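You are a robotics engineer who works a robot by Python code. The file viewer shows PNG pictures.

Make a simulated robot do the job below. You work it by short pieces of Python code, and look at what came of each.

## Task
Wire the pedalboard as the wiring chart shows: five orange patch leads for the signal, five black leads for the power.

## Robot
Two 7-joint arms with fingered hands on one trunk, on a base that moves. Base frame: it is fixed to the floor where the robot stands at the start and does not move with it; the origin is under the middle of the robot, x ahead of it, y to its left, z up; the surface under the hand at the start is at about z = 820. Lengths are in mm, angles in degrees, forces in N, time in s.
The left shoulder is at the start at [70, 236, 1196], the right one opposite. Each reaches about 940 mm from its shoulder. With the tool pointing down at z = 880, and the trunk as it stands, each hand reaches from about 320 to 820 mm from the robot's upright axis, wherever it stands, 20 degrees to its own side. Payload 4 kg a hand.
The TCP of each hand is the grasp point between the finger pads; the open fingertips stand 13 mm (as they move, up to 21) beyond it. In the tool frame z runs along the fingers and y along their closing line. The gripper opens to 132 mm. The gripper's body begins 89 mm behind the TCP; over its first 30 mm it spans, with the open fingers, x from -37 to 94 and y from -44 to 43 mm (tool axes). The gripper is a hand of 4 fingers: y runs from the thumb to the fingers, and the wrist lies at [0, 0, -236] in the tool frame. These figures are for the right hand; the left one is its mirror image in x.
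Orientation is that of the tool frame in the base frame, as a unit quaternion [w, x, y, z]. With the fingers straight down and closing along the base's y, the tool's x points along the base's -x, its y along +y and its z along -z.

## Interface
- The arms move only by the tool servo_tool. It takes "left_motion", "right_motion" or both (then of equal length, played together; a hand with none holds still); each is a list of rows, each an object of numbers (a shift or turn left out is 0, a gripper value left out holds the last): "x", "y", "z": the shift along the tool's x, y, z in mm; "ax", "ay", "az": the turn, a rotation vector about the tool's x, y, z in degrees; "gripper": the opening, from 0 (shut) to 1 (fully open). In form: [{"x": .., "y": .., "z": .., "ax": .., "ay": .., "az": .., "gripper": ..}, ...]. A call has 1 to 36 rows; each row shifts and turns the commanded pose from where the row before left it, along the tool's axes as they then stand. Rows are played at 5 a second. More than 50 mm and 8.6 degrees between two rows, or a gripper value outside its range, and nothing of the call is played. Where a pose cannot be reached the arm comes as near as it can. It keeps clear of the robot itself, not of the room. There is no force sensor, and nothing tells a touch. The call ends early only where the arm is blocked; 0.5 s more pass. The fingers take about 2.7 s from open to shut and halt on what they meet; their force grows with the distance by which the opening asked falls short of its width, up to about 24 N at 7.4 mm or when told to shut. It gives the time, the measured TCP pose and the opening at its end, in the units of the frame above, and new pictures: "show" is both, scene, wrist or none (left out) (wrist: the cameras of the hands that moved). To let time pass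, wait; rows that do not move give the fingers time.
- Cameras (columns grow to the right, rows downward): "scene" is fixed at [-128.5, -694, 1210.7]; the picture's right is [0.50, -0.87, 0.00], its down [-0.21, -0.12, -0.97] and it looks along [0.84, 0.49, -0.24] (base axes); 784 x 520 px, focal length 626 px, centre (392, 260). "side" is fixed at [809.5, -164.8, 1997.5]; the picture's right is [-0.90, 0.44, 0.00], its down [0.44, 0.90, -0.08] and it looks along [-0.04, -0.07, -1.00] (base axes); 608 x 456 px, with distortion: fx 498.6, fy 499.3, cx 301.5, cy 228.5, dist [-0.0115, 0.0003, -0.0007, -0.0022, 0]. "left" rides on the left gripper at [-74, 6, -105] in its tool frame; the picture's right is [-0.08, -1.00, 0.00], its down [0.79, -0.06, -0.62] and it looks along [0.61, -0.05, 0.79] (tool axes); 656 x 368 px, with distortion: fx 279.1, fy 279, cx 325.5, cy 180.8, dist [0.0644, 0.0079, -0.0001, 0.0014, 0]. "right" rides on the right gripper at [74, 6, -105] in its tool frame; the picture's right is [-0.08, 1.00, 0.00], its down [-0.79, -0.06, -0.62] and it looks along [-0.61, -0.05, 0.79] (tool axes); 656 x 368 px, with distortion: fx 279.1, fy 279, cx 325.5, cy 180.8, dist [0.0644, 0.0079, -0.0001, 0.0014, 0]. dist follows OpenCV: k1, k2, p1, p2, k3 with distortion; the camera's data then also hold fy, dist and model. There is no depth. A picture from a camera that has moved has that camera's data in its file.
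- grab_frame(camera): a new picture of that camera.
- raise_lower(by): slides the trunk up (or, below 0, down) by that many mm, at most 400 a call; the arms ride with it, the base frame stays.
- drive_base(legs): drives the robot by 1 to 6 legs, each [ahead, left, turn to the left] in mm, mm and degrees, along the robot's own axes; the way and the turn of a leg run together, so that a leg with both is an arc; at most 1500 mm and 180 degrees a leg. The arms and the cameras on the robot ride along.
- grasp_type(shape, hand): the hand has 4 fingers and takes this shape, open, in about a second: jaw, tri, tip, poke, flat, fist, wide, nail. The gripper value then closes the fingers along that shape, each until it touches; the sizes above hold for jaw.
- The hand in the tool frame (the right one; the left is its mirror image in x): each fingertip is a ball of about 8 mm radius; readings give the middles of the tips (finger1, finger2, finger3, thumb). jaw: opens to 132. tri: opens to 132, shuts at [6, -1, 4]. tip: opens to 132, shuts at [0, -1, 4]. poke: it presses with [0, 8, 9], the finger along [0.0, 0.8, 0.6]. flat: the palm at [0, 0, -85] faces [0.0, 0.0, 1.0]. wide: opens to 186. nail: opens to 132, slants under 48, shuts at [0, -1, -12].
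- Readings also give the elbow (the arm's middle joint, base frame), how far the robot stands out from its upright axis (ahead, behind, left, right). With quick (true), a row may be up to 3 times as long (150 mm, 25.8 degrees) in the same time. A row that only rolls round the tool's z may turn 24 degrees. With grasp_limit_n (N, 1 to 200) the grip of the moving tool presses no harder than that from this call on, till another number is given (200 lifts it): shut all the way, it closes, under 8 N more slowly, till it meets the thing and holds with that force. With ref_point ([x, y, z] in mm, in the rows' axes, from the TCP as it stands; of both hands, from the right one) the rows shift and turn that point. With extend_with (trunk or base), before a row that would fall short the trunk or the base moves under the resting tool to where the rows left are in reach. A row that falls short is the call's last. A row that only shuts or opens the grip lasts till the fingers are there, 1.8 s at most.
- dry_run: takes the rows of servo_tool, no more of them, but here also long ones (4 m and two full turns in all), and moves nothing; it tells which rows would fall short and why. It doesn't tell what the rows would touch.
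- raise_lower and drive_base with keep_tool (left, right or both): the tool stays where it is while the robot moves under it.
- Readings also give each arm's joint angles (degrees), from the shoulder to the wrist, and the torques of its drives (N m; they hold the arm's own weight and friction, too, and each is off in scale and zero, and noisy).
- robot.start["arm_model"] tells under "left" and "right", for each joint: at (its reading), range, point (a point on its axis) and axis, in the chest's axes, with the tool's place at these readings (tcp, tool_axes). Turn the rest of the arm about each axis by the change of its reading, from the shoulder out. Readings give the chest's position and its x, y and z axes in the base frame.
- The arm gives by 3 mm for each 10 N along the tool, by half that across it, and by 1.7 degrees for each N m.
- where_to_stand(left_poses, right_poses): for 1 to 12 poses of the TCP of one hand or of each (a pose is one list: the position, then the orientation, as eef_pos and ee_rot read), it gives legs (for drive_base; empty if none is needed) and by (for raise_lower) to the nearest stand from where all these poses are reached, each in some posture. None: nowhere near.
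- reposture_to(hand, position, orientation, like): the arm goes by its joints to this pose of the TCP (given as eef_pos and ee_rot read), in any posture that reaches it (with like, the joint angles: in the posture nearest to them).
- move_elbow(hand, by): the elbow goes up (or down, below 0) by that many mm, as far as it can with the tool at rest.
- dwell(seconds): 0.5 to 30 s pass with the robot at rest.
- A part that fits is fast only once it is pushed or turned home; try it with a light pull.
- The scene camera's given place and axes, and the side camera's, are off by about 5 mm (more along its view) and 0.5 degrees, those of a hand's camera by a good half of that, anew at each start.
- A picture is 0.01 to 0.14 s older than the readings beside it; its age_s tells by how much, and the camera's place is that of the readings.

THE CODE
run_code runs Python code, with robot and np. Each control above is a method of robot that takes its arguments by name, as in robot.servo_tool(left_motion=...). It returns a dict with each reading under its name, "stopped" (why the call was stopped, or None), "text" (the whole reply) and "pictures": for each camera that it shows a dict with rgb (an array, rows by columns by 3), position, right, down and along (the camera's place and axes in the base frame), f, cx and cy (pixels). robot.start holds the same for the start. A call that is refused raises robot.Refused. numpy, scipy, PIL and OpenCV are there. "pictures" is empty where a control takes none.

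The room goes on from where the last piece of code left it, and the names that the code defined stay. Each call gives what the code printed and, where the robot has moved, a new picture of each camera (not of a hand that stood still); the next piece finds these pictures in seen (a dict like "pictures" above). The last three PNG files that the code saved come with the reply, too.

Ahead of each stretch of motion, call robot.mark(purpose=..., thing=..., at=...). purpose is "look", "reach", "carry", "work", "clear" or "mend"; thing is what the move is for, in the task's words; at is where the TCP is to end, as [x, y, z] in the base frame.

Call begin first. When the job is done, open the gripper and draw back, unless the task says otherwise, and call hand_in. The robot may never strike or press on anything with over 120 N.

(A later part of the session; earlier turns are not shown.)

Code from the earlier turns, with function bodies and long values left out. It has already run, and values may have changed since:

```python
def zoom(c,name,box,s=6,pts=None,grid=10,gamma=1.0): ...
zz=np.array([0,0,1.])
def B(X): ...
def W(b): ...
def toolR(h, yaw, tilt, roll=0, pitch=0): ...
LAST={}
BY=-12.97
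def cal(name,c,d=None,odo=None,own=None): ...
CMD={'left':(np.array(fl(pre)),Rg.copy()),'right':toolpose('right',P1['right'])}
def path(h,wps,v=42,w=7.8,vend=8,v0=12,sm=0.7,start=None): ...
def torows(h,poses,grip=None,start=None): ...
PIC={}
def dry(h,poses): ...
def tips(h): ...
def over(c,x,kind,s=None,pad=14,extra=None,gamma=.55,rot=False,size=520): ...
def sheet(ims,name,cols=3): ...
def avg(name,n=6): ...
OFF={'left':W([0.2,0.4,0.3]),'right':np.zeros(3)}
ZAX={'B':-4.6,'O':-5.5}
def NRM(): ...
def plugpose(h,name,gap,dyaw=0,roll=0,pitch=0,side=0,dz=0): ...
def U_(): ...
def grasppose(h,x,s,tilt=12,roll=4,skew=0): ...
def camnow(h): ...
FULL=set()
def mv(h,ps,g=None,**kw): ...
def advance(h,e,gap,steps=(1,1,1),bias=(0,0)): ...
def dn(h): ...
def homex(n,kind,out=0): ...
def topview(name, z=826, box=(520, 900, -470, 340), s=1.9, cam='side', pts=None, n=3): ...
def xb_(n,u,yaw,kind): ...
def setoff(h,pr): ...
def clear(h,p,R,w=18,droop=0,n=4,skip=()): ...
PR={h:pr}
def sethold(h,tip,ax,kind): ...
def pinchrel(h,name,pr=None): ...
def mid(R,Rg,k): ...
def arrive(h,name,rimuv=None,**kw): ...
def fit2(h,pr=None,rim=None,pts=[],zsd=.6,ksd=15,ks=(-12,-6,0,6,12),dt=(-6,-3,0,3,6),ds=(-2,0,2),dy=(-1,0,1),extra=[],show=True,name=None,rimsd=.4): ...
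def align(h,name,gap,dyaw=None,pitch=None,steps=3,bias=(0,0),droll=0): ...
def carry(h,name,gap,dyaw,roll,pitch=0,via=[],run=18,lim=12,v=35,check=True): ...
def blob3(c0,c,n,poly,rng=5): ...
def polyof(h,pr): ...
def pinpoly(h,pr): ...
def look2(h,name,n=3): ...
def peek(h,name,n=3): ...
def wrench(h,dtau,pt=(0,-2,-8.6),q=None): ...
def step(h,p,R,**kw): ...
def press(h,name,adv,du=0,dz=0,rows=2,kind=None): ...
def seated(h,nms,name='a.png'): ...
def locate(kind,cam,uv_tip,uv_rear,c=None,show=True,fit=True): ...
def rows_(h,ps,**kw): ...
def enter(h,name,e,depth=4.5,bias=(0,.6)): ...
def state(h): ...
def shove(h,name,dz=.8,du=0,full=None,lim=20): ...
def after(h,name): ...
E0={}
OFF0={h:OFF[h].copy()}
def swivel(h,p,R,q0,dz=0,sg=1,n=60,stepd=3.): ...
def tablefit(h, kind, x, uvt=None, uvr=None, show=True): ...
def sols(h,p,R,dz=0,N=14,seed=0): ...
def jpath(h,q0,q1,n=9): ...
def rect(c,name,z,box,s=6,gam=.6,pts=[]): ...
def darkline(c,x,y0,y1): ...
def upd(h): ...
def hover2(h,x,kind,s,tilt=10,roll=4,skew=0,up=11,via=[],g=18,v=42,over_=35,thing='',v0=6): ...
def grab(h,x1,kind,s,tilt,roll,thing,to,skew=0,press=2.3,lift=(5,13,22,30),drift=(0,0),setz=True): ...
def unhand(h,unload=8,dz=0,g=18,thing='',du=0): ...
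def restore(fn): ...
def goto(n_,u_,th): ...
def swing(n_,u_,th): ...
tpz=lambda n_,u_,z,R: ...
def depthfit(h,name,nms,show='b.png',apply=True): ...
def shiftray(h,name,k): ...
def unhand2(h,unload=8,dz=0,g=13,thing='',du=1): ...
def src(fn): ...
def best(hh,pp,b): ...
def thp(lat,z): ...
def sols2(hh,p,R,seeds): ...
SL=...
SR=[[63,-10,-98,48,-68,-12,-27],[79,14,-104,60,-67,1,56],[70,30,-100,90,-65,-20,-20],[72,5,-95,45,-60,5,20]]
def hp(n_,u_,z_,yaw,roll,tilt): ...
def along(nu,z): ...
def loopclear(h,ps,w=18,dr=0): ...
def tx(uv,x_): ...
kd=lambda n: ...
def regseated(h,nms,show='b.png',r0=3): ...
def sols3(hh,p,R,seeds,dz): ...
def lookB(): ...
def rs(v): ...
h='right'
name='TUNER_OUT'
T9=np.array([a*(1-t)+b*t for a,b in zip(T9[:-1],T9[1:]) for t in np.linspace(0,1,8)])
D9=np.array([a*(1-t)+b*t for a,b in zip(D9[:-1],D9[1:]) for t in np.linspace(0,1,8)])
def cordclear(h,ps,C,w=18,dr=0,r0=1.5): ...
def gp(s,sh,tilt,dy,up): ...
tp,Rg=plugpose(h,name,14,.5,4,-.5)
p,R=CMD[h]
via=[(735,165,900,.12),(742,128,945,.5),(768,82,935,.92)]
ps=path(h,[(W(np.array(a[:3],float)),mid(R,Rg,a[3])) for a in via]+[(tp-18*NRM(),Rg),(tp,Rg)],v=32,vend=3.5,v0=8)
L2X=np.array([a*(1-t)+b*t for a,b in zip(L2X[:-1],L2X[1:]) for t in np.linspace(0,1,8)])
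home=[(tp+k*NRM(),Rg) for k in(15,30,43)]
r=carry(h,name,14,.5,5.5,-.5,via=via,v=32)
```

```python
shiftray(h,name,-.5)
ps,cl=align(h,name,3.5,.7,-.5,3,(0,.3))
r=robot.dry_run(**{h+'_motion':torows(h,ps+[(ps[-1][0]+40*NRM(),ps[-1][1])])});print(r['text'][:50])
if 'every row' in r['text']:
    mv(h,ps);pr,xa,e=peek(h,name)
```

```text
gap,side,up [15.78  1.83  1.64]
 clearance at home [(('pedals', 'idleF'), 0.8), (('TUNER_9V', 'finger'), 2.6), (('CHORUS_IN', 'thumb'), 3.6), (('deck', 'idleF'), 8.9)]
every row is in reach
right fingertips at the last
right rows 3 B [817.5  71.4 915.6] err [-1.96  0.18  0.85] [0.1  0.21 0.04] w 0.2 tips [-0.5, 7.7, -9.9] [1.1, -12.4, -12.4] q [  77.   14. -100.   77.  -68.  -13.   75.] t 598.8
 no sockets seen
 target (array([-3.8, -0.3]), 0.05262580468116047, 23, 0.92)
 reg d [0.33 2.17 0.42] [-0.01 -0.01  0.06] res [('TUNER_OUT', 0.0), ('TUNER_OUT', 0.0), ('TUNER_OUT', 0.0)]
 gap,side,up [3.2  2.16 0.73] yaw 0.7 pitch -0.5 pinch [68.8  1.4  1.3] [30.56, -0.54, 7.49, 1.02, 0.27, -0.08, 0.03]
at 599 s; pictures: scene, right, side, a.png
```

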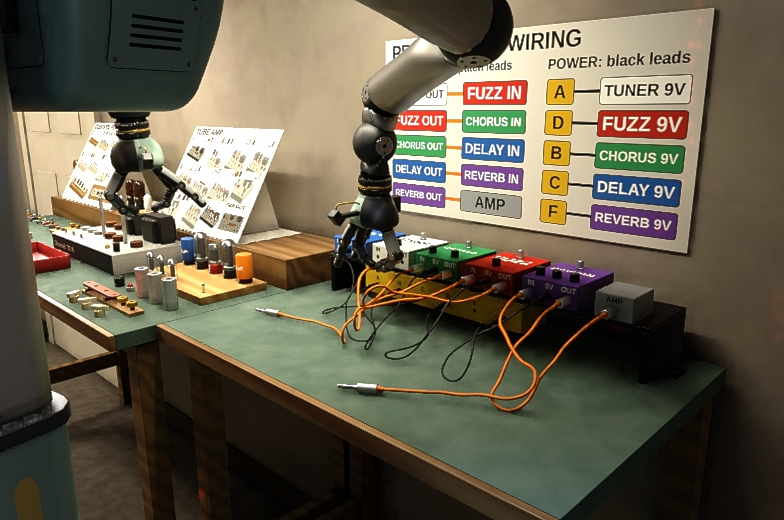

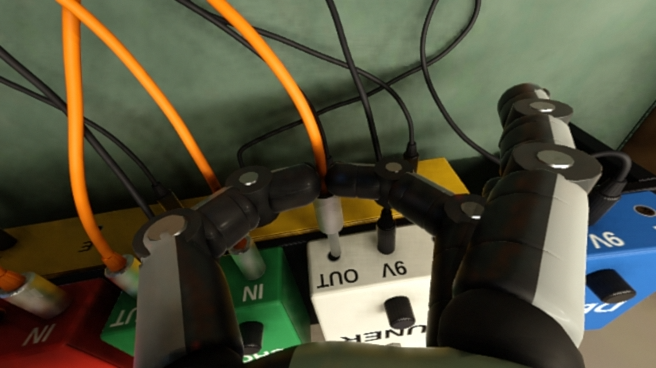

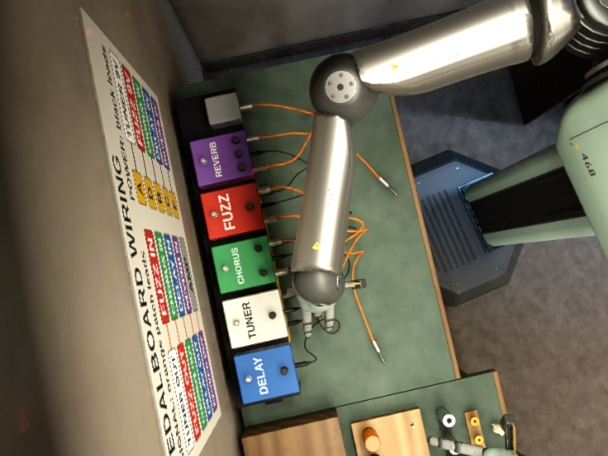

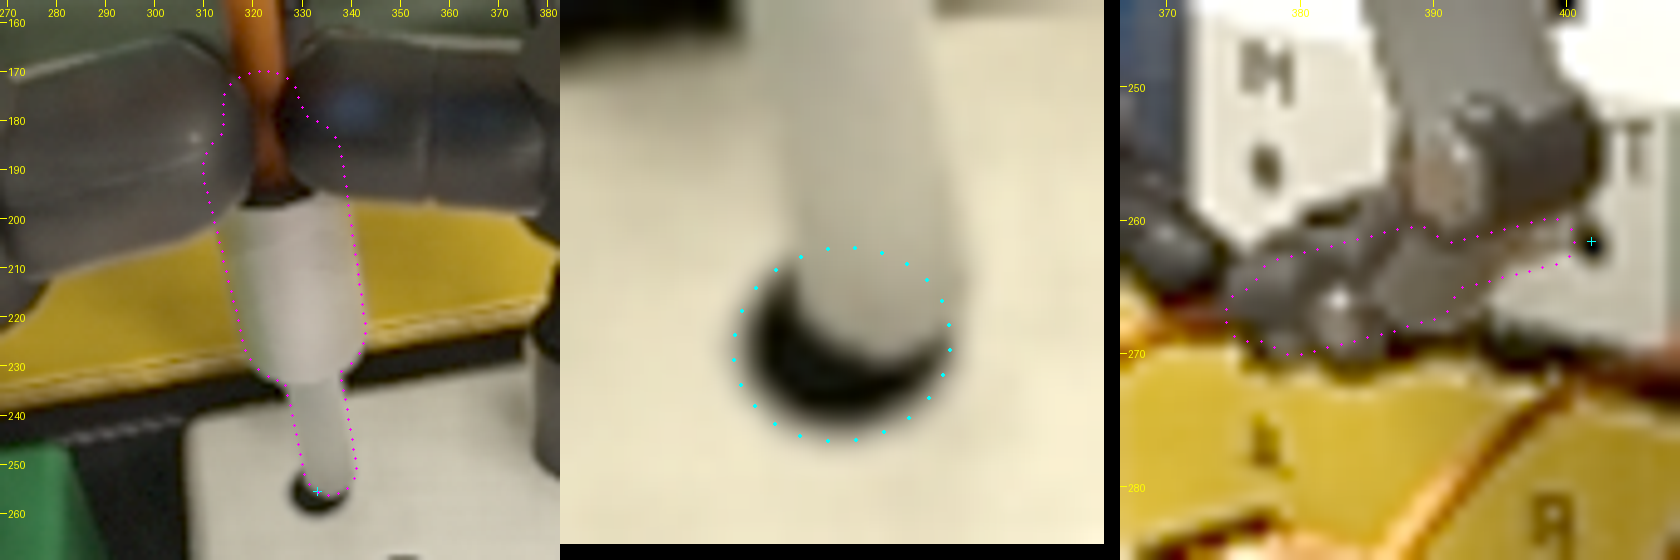

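```python
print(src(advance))
p,R=CMD[h];q=p-(e[1]-.1)*U_()-(e[2]-.4)*zz+1.0*NRM()
mv(h,[(q,R)]);pr,xa,e=peek(h,name)
```

```text
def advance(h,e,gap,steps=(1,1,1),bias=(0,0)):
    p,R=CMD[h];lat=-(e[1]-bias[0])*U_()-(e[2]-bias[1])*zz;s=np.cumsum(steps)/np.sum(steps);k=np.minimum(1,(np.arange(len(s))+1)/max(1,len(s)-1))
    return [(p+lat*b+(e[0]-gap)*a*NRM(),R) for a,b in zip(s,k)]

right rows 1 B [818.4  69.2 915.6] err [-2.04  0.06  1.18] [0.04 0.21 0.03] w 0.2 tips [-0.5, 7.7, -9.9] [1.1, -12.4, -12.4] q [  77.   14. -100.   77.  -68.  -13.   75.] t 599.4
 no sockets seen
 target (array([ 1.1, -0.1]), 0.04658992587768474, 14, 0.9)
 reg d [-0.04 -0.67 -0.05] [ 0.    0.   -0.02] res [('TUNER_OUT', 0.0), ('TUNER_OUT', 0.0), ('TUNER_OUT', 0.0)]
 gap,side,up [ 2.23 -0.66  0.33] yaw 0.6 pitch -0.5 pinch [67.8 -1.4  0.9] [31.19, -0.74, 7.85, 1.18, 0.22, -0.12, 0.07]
at 599 s; pictures: scene, side, a.png
```

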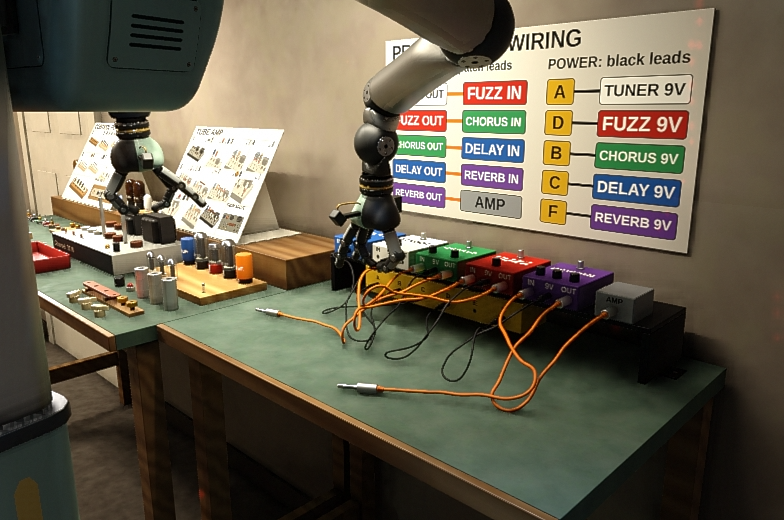

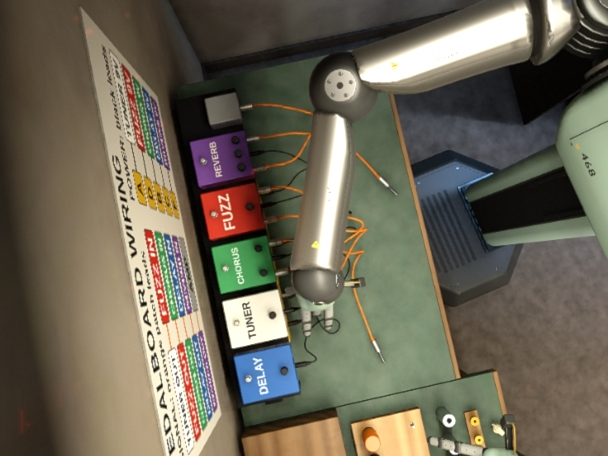

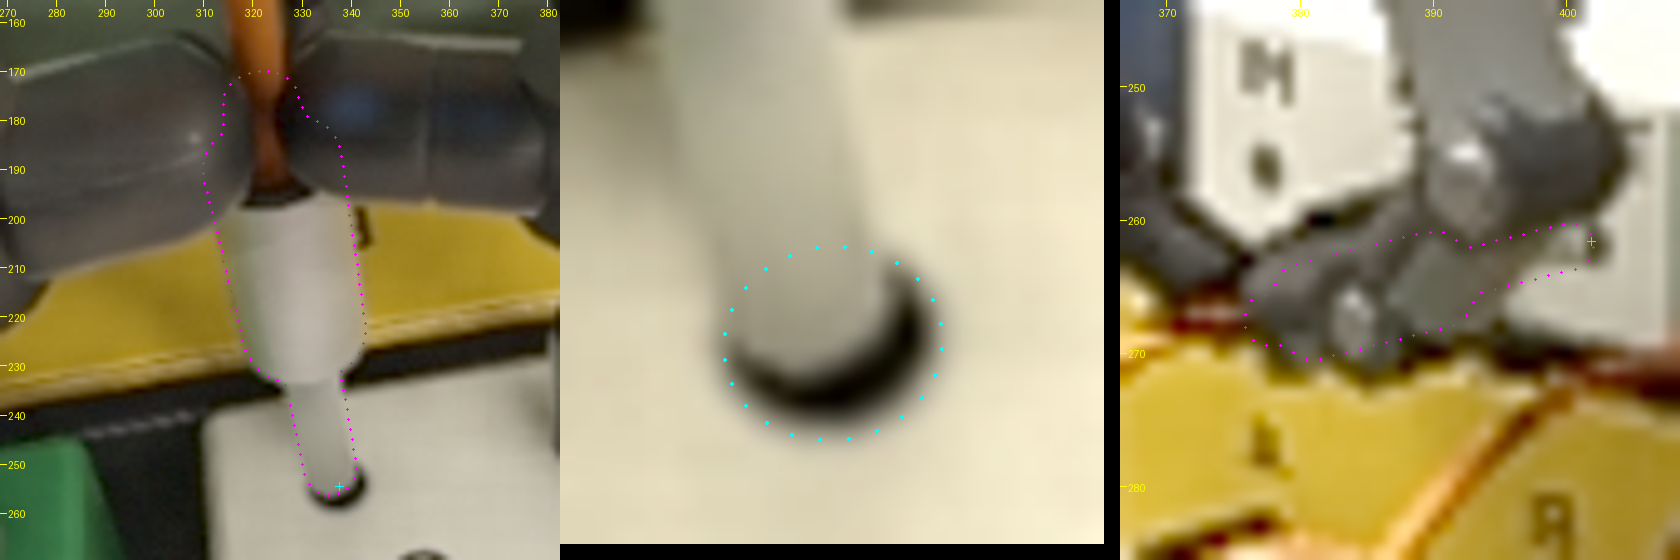

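```python
OFF0[h]=OFF[h].copy();d,lag,F=enter(h,name,e,depth=6,bias=(0,.4))
if d>3.5 and lag<3:
    ok=shove(h,name,dz=1.5,du=.3);print(ok)
    PIC[h]=avg(h,3)
zoom(PIC[h],'b.png',[230,120,450,300],5,gamma=.5,grid=20)
```

```text
depth 8.1 lag -2.1 lat [1.3 0. ] F [-0.5  0.3  0.2] 600.2
  depth 8.1 lag -2.1 lat [1.3 0. ] F [-0.5  0.3  0.2] 600.2
  depth 14.4 lag 0.6 lat [0.3 0.9] F [3.2 0.2 1.4] 601.1
  depth 19.2 lag 4.8 lat [ 0.5 -0.2] F [ 7.9 -0.2  4.2] 601.8
  depth 29.3 lag 3.7 lat [ 1.4 -0.2] F [ 7.5 -0.3  3.5] 602.6
  depth 31.2 lag 5.3 lat [0.7 0.7] F [ 9.4 -0.1  5.4] 603.2
  depth 31.3 lag 7.7 lat [0.8 0.7] F [13.4 -0.2  9.3] 603.8
  at the stop
True
at 604 s; pictures: scene, right, side, b.png
```

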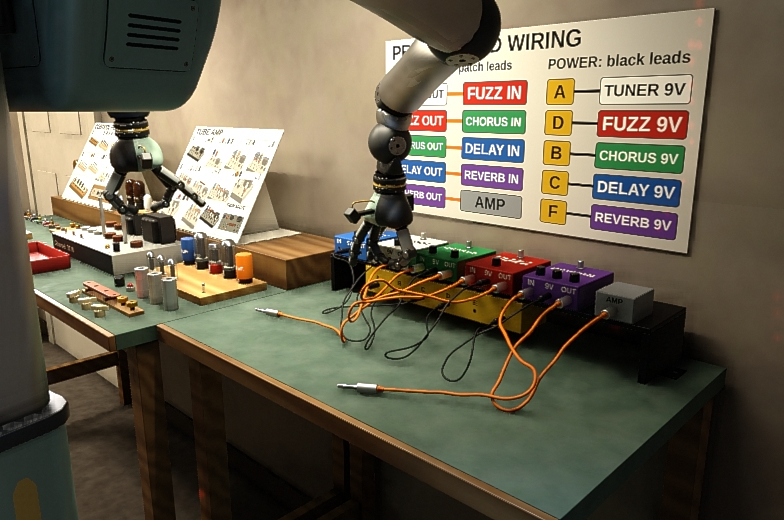

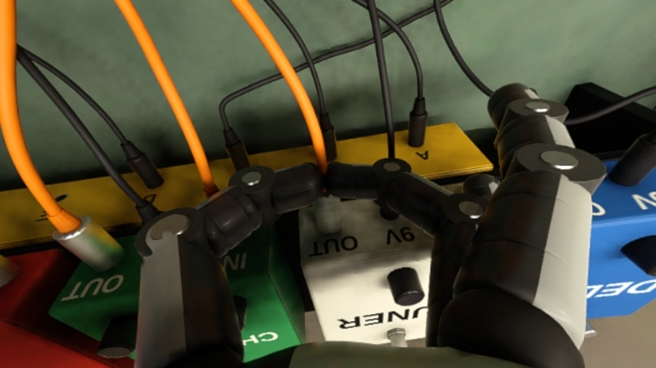

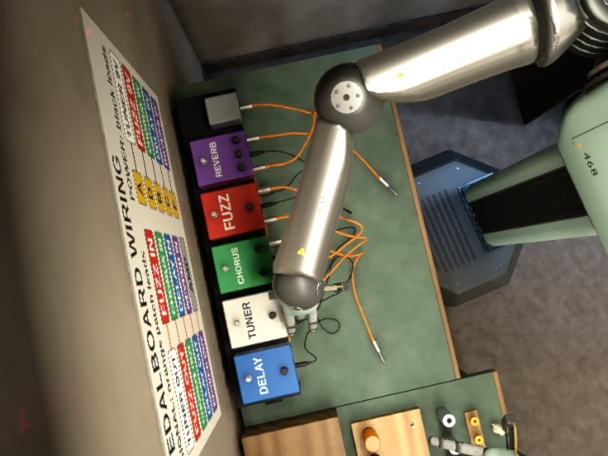

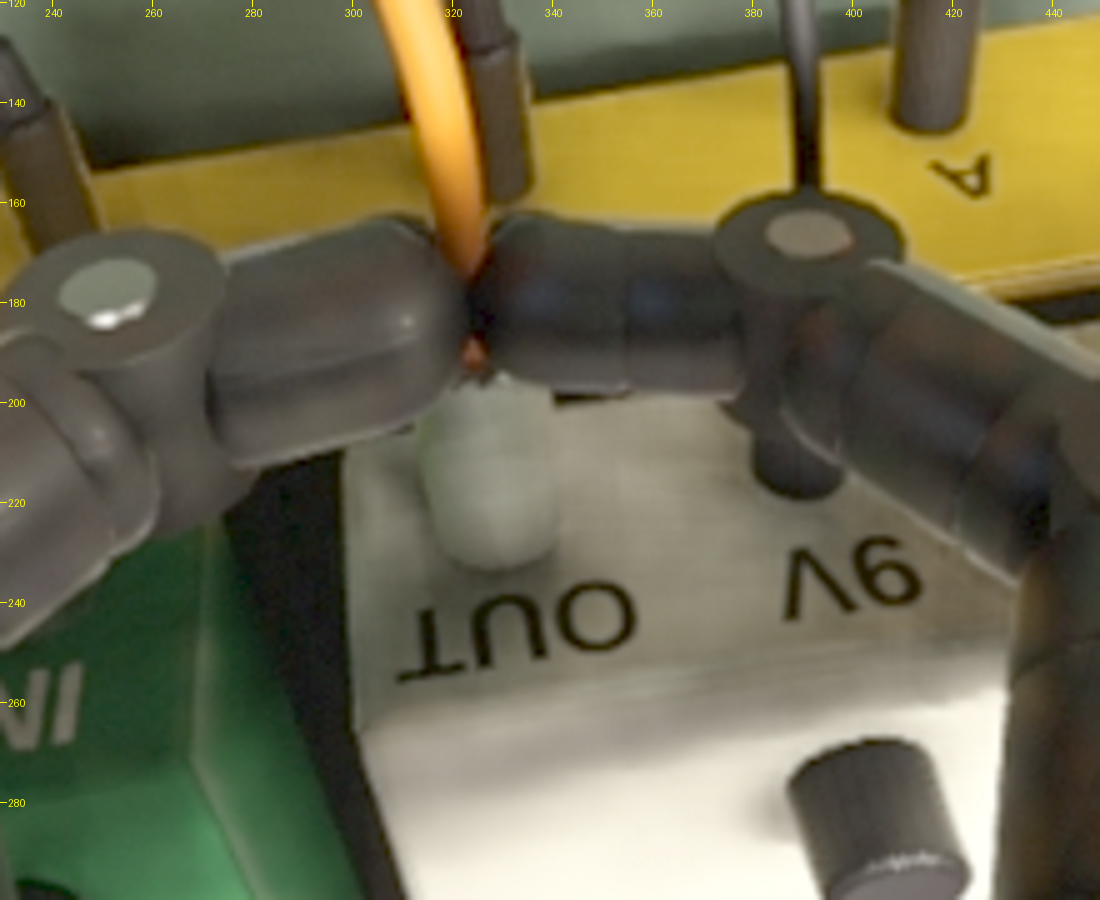

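```python
q=np.array(LAST[h+'_eef_pos']);OFF[h]=OFF0[h]+(q-E0[h][0])-(CMD[h][0]-E0[h][2]);PIC[h]=avg(h,5)
pr=regseated(h,['TUNER_9V','A','B','C','D','CHORUS_OUT','DELAY_9V']);PR[h]=pr;setoff(h,pr);print('pinch',pinchrel(h,name).round(1))
c=camnow(h)
sheet([over(c,np.r_[homex(name,'O')[:3]-k*NRM(),homex(name,'O')[3:]],'Ob',size=520,pad=8,gamma=.6) for k in(0,2,4)],'a.png')
print(tips(h),np.array([B(pr[0]+pr[1]@t) for t in tips(h)]).round(1))
```

```text
shift [ 0.35 -0.7  -2.25] [-2.18  0.4   0.88]
pinch [36.4  0.2  2.5]
[[ 23.8  78.3   2.9]
 [  0.3   5.8 -10.6]
 [-23.   77.7   3.6]
 [ -0.4 -11.1 -13.5]] [[831.3 151.7 919.6]
 [849.3  76.9 928.1]
 [877.9 148.  922.7]
 [848.7  59.8 929.4]]
at 604 s; pictures: b.png, a.png
```

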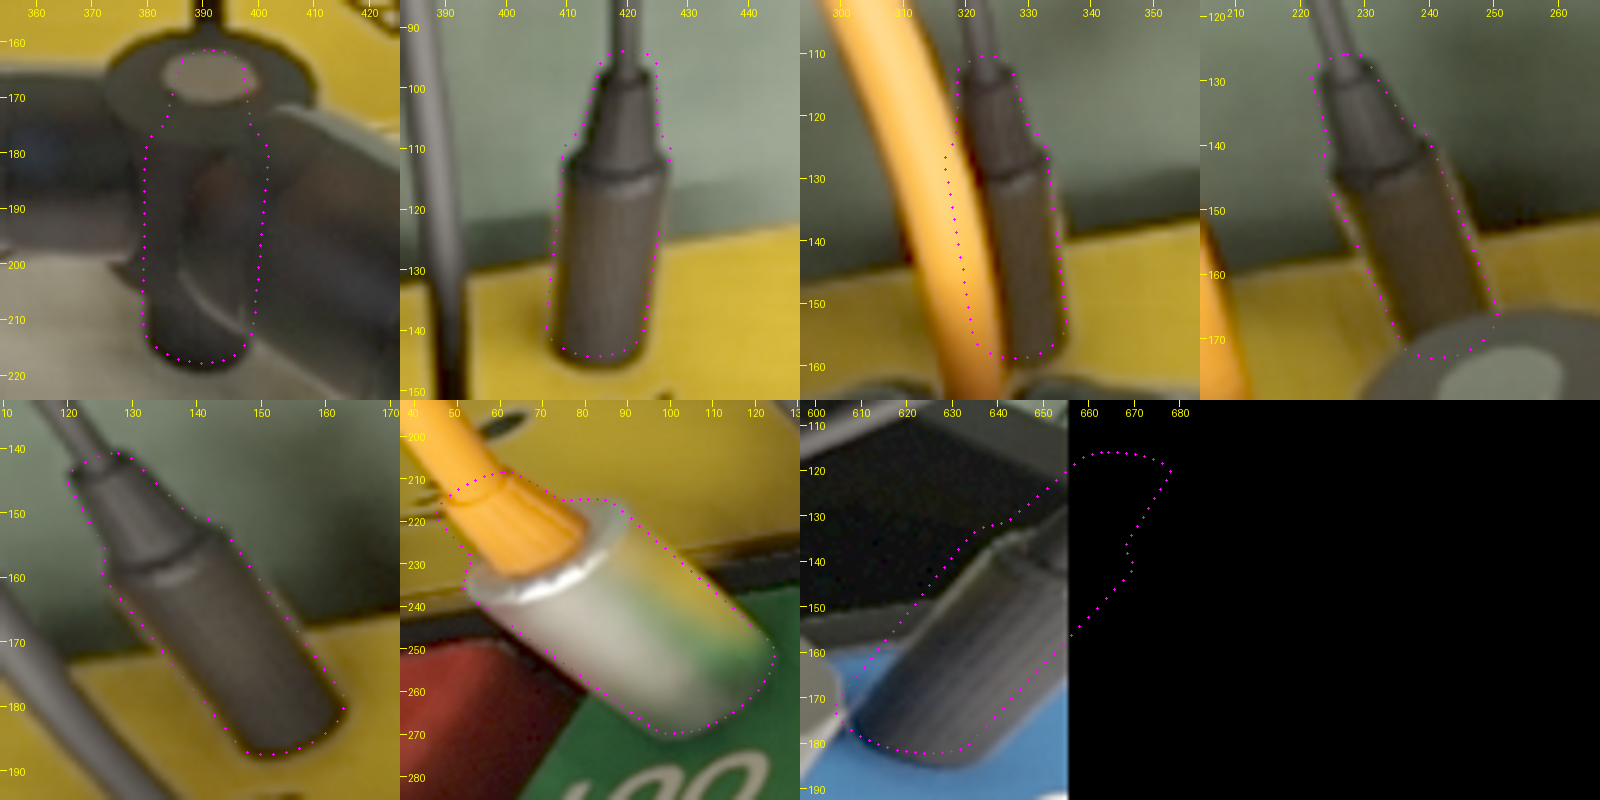

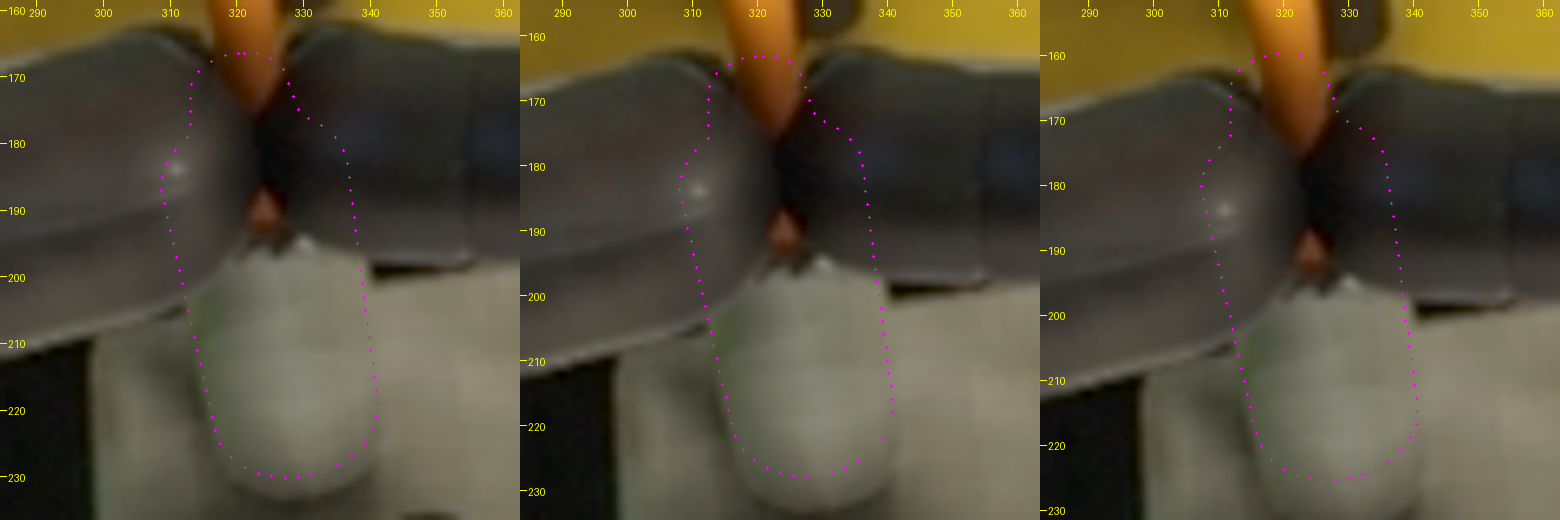

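```python
FULL.add(name)
cd=cal('side',avg('side',5))
sheet([rect(cd,None,827,(630,790,130,320),s=4.2),rect(cd,None,827,(540,700,-240,-50),s=4.2)],'a.png')
pr=PR[h];print(clear(h,pr[0],pr[1],13,0,4))
cs=cal('scene',avg('scene',6));zoom(cs,'b.png',[240,230,480,380],6,gamma=.8,grid=20)
```

```text
[(('CHORUS_IN', 'thumb'), 0.1), (('TUNER_OUT', 'thumb'), 0.8), (('pedals', 'idleF'), 0.9), (('TUNER_9V', 'finger'), 2.6)]
at 604 s; pictures: a.png, b.png
```

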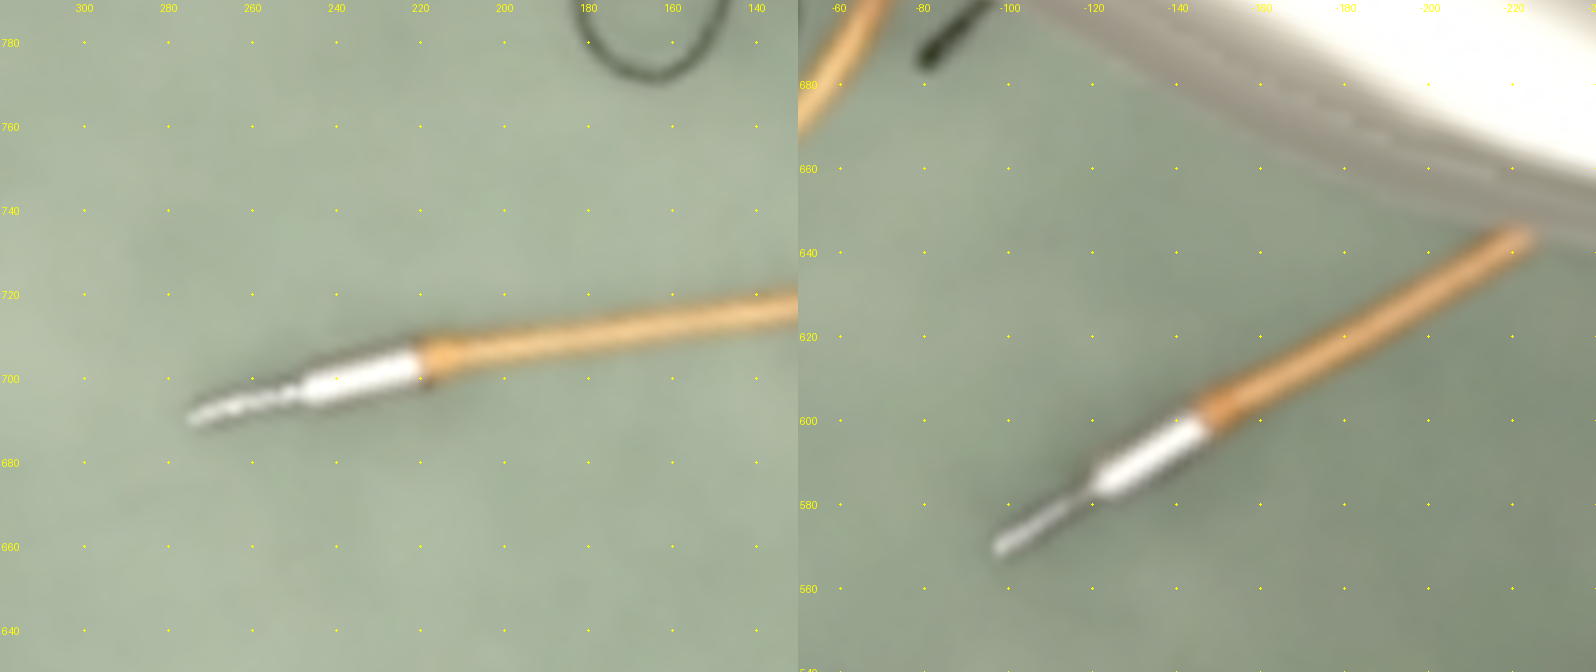

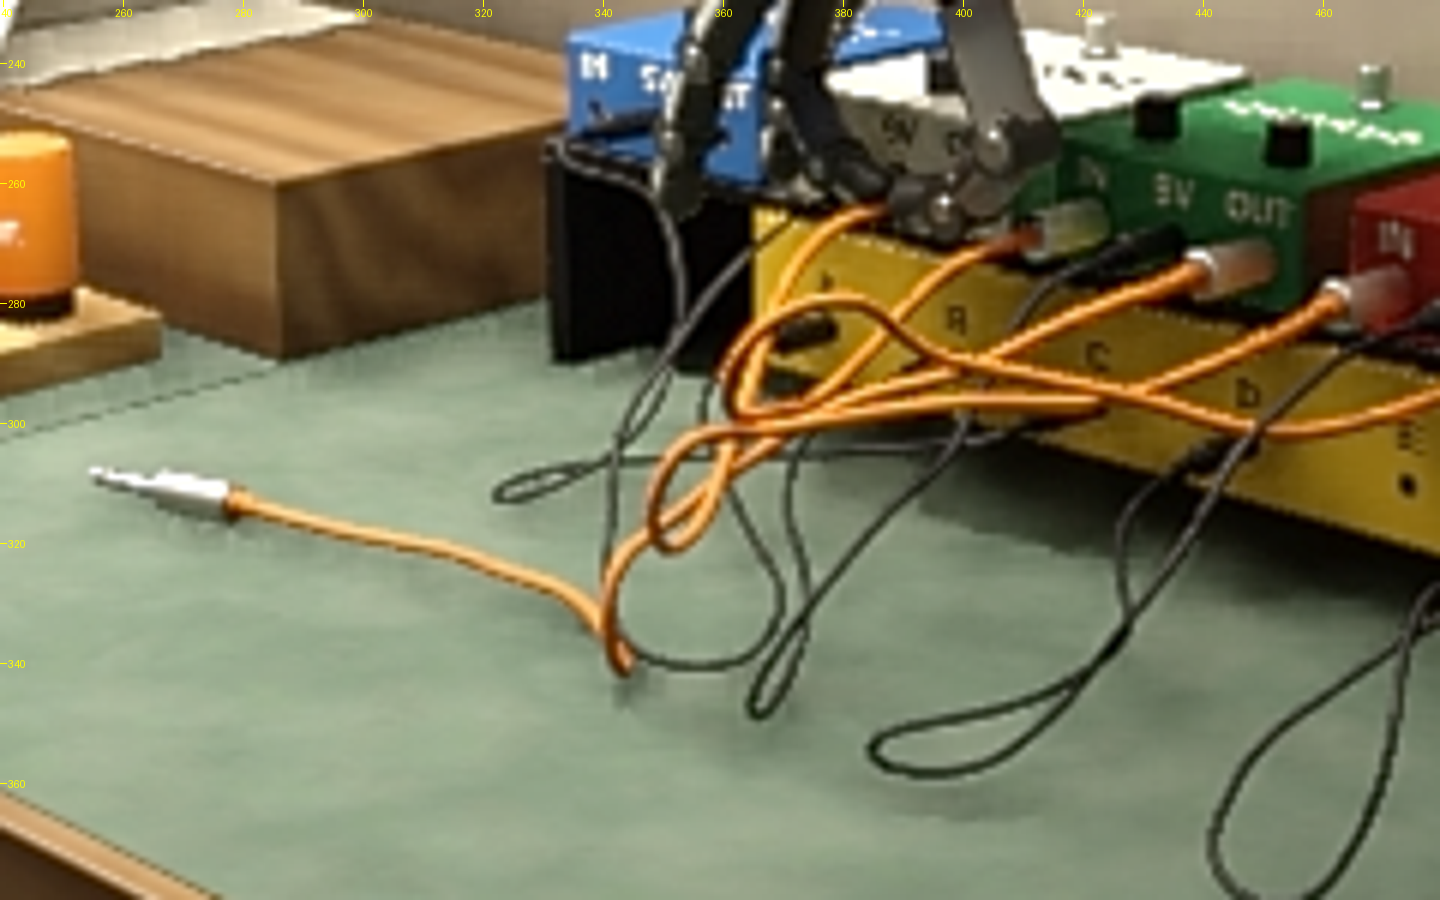

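```python
qR=np.array(LAST['right_joint angles'])
xl4=xb_(569,-97,120.5,'O');tpl,Rgl=grasppose(h,xl4,61,4,4.5)
p,R=CMD[h];p1=p-9*NRM()-1*zz+.8*U_();d=dn(h)
via=[(p1-2*d-14*NRM(),R),(p1-12*d-28*NRM(),R),(p1-38*d-45*NRM(),R)]
Rk=toolR(h,BY+75,4,4.5);pk=W(np.array([600,-240,985.]))
print(sols2(h,pk,Rk,[qR]+SR))
wp=via+[(W(np.array([770,45,1005.])),mid(R,Rk,.12)),(W(np.array([670,-110,1010.])),mid(R,Rk,.62)),(pk,Rk)]
ps=path(h,wp,start=(p1,R),v0=9)
r=dry(h,[(p1,R)]+ps)
if 'every row' in r['text']:
    v=unhand2(h,9,-1,13,'orange patch lead in TUNER OUT',du=.8)
    robot.mark(purpose='clear',thing='orange patch lead in TUNER OUT',at=pk.tolist())
    mv(h,ps,[13,13,13,13,21],grasp_limit_n=12)
    cd=cal('side',avg('side',4))
    rect(cd,'a.png',922,(760,920,-380,280),s=2.4)
    topview('b.png',box=(520,900,-400,360),s=2)
```

```text
[([75, 76, -97, 137, -74, -13, -7], 7)]
dry 16 every row is in reach
right fingertips at the last pose, as now bent (base frame): [[451.0, -351.0, 986.0], [526.0, -366.0, 996.0], [473.0, -311.0, 990.0], [541.0, -374.0, 997.0]]
right rows 15 B [ 596.4 -238.4  985.1] err [-3.57  1.61  0.07] [ 0.17  0.13 -0.09] w 20.5 tips [-0.2, 18.0, -10.8] [0.0, -20.0, -11.9] q [  86.   75. -111.  139.  -70.  -14.   -6.] t 608.9
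at 609 s; pictures: scene, right, side, a.png, b.png
```

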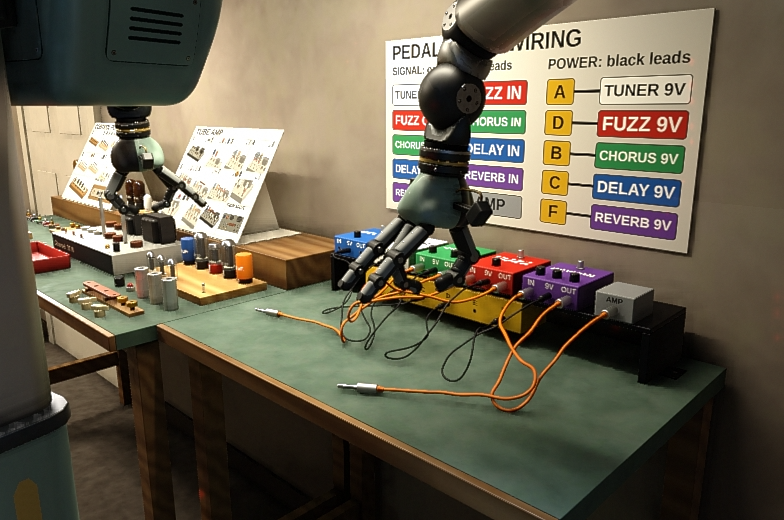

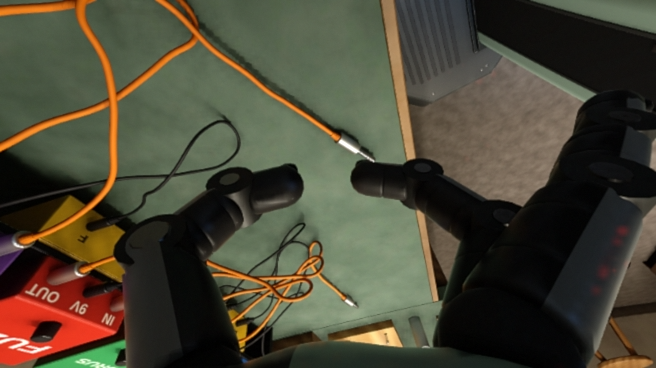

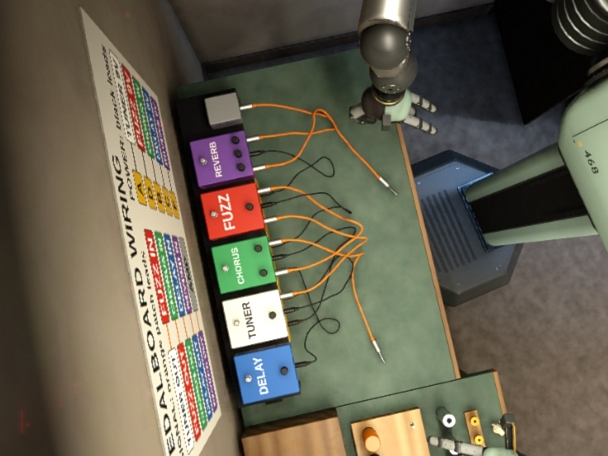

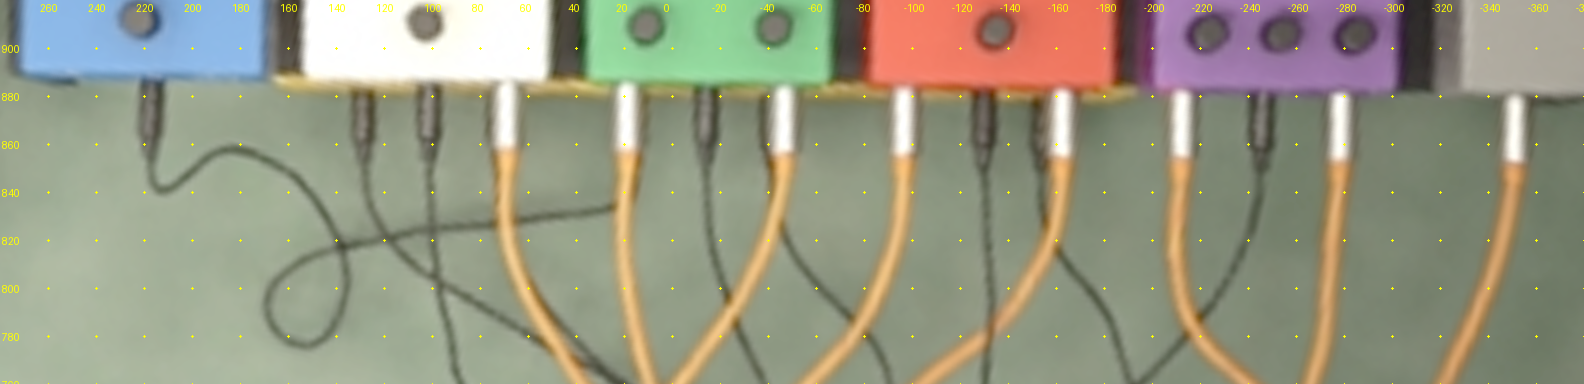

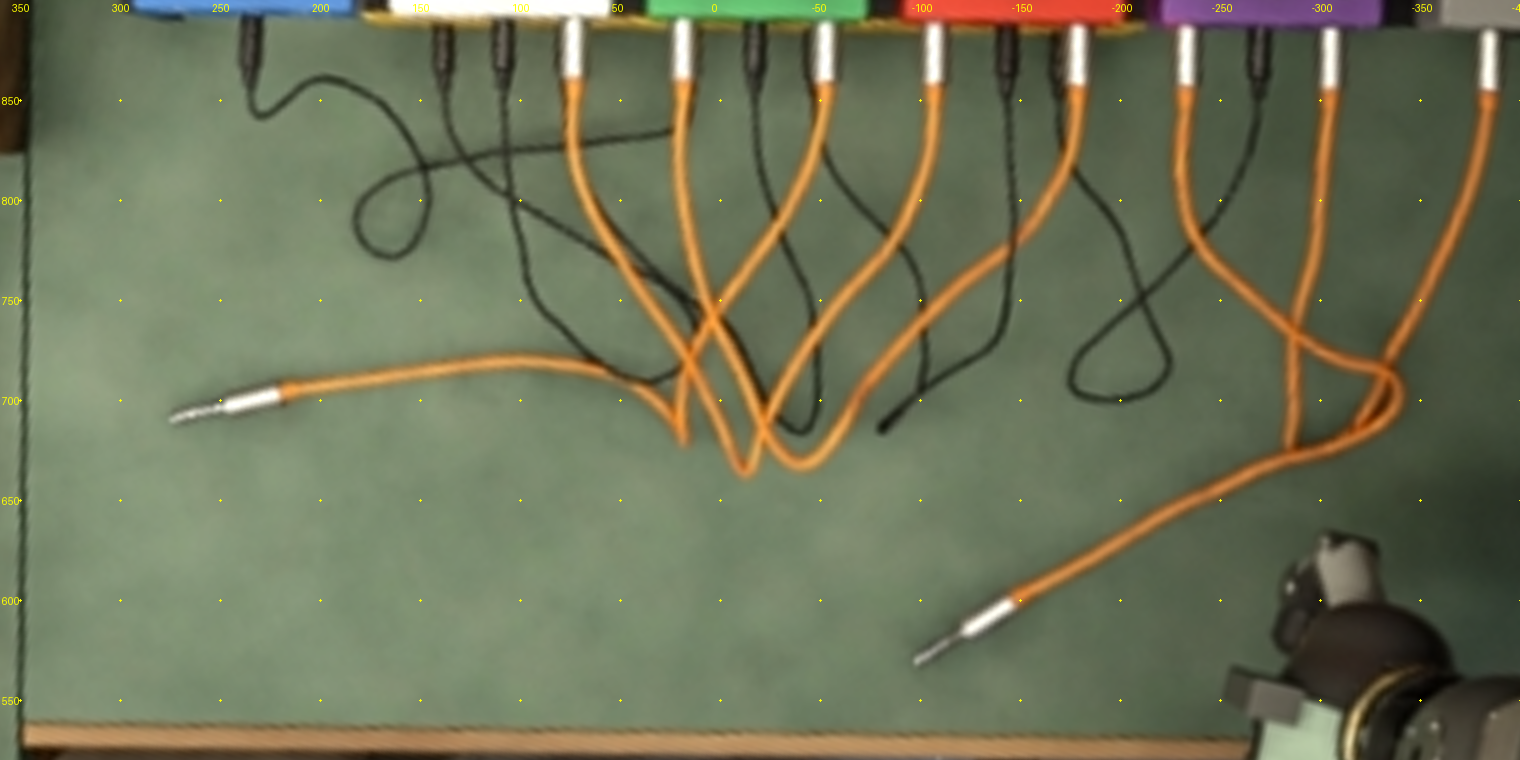

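```python
cd=cal('side',avg('side',8));cs=cal('scene',avg('scene',8));cr=avg('right',4)
sheet([rect(cd,None,827,(660,770,-20,120),s=5.5),zoom(cs,None,[315,290,385,355],10,gamma=.8)],'a.png')
zoom(cr,'b.png',[220,215,370,335],8,gamma=.6)
```

```text
at 609 s; pictures: a.png, b.png
```

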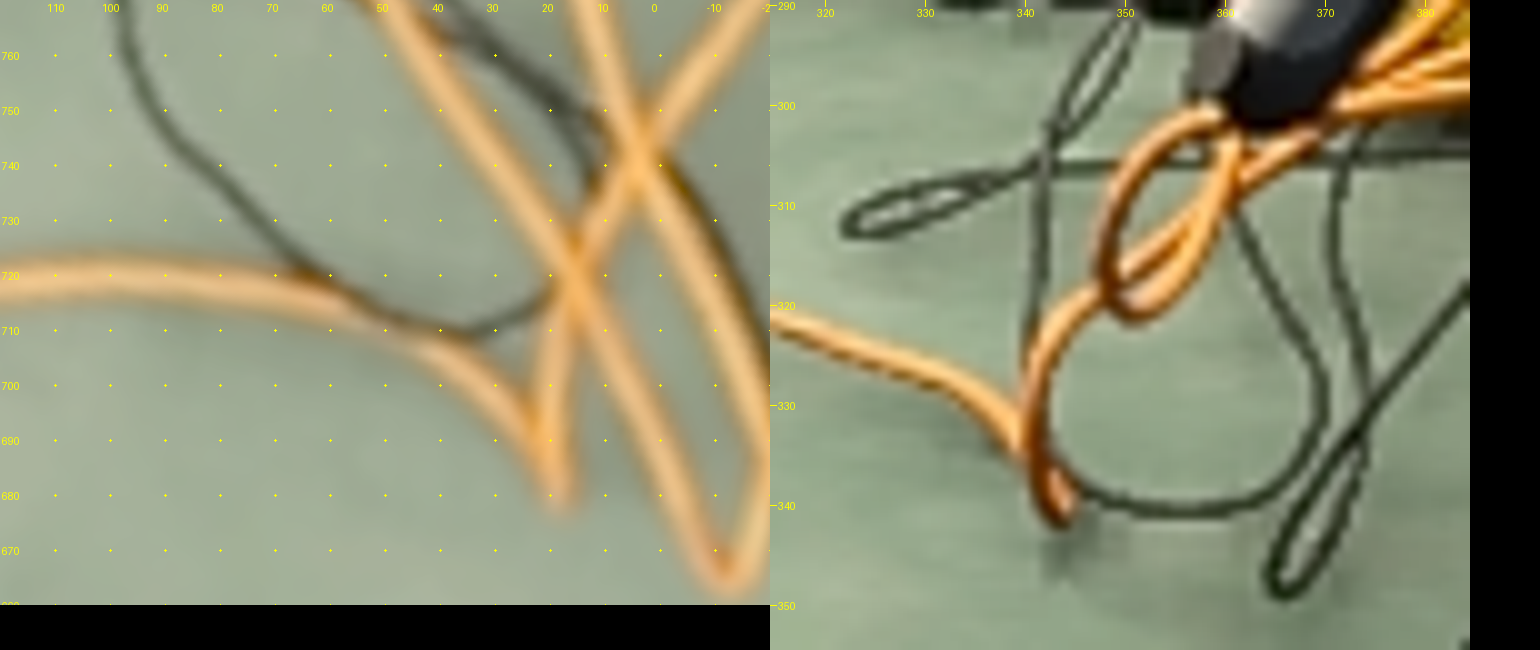

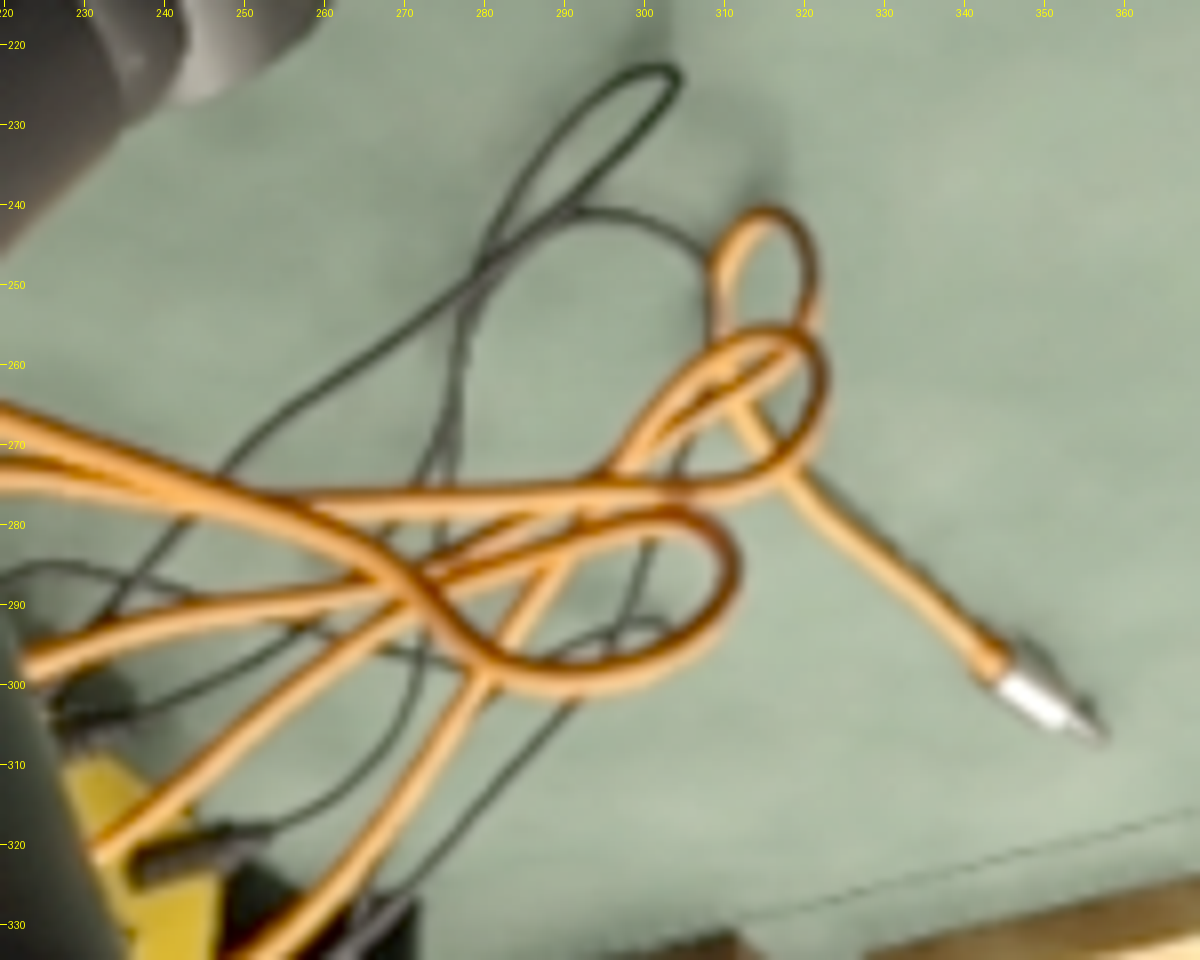

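```python
h='left';name='DELAY_IN';ZAX['O']=-8.4
x=xb_(690.5,275,103.5,'O')
tp,Rg=grasppose(h,x,61,4,4.5);print(B(tp).round(),sols2(h,tp,Rg,SL),np.round(LAST['left_joint angles']))
via=[(650,310,975,.6),(698,225,905,1)]
R=CMD[h][1];ps=path(h,[(W(np.array(a[:3],float)),mid(R,Rg,a[3])) for a in via]+[(tp+39*zz,Rg),(tp+14*zz,Rg)],v=42,vend=6,v0=6)
print(cordclear(h,ps[-7:]+[(tp,Rg)],D9,21))
r=robot.dry_run(left_motion=torows(h,ps+[(tp-3*zz,Rg)]));print(r['text'][:200])
if 'every row' in r['text']:
    r=hover2(h,x,'O',61,4,4.5,up=14,via=via,g=21,over_=25,thing='orange patch lead from CHORUS OUT')
    if r is not None: x1=tablefit(h,'O',x)
```

```text
[706. 217. 820.] [([54, 27, -85, 84, -74, -36, 146], 10)] [ 106.   78. -125.  128.  -71.  -16.  110.]
[(124, 'idleR'), (88, 'idleR'), (54, 'idleR'), (31, 'idleR'), (38, 'idleR'), (41, 'idleR'), (34, 'idleR'), (26, 'idleR')]
every row is in reach
left fingertips at the last pose, as now bent (base frame): [[839.0, 30.0, 836.0], [754.0, 52.0, 830.0], [839.0, 75.0, 840.0], [717.0, 51.0, 828.0]]
clear [(('table', 'idleR'), 8.3), (('table', 'idleF'), 11.5), (('table', 'palm'), 72.5)]
left rows 11 B [706.6 214.5 833.1] err [ 0.32 -2.07  0.15] [-0.03  0.15  0.15] w 19.3 tips [-0.3, 17.2, -11.3] [-0.8, -20.0, -11.7] q [  75.   23. -116.   91.  -61.  -20.  162.] t 611.7
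fit tip [691.  270.9 828. ] yaw 103.8 pitch 0.1 [] sd [0.2 0.4 0.4 0.3 0.5] [(158, 0.4)]
[691.  270.9 828. ] 103.8 shift [ 0.5 -4.1  0.1]
at 612 s; pictures: scene, left, side, b.png
```

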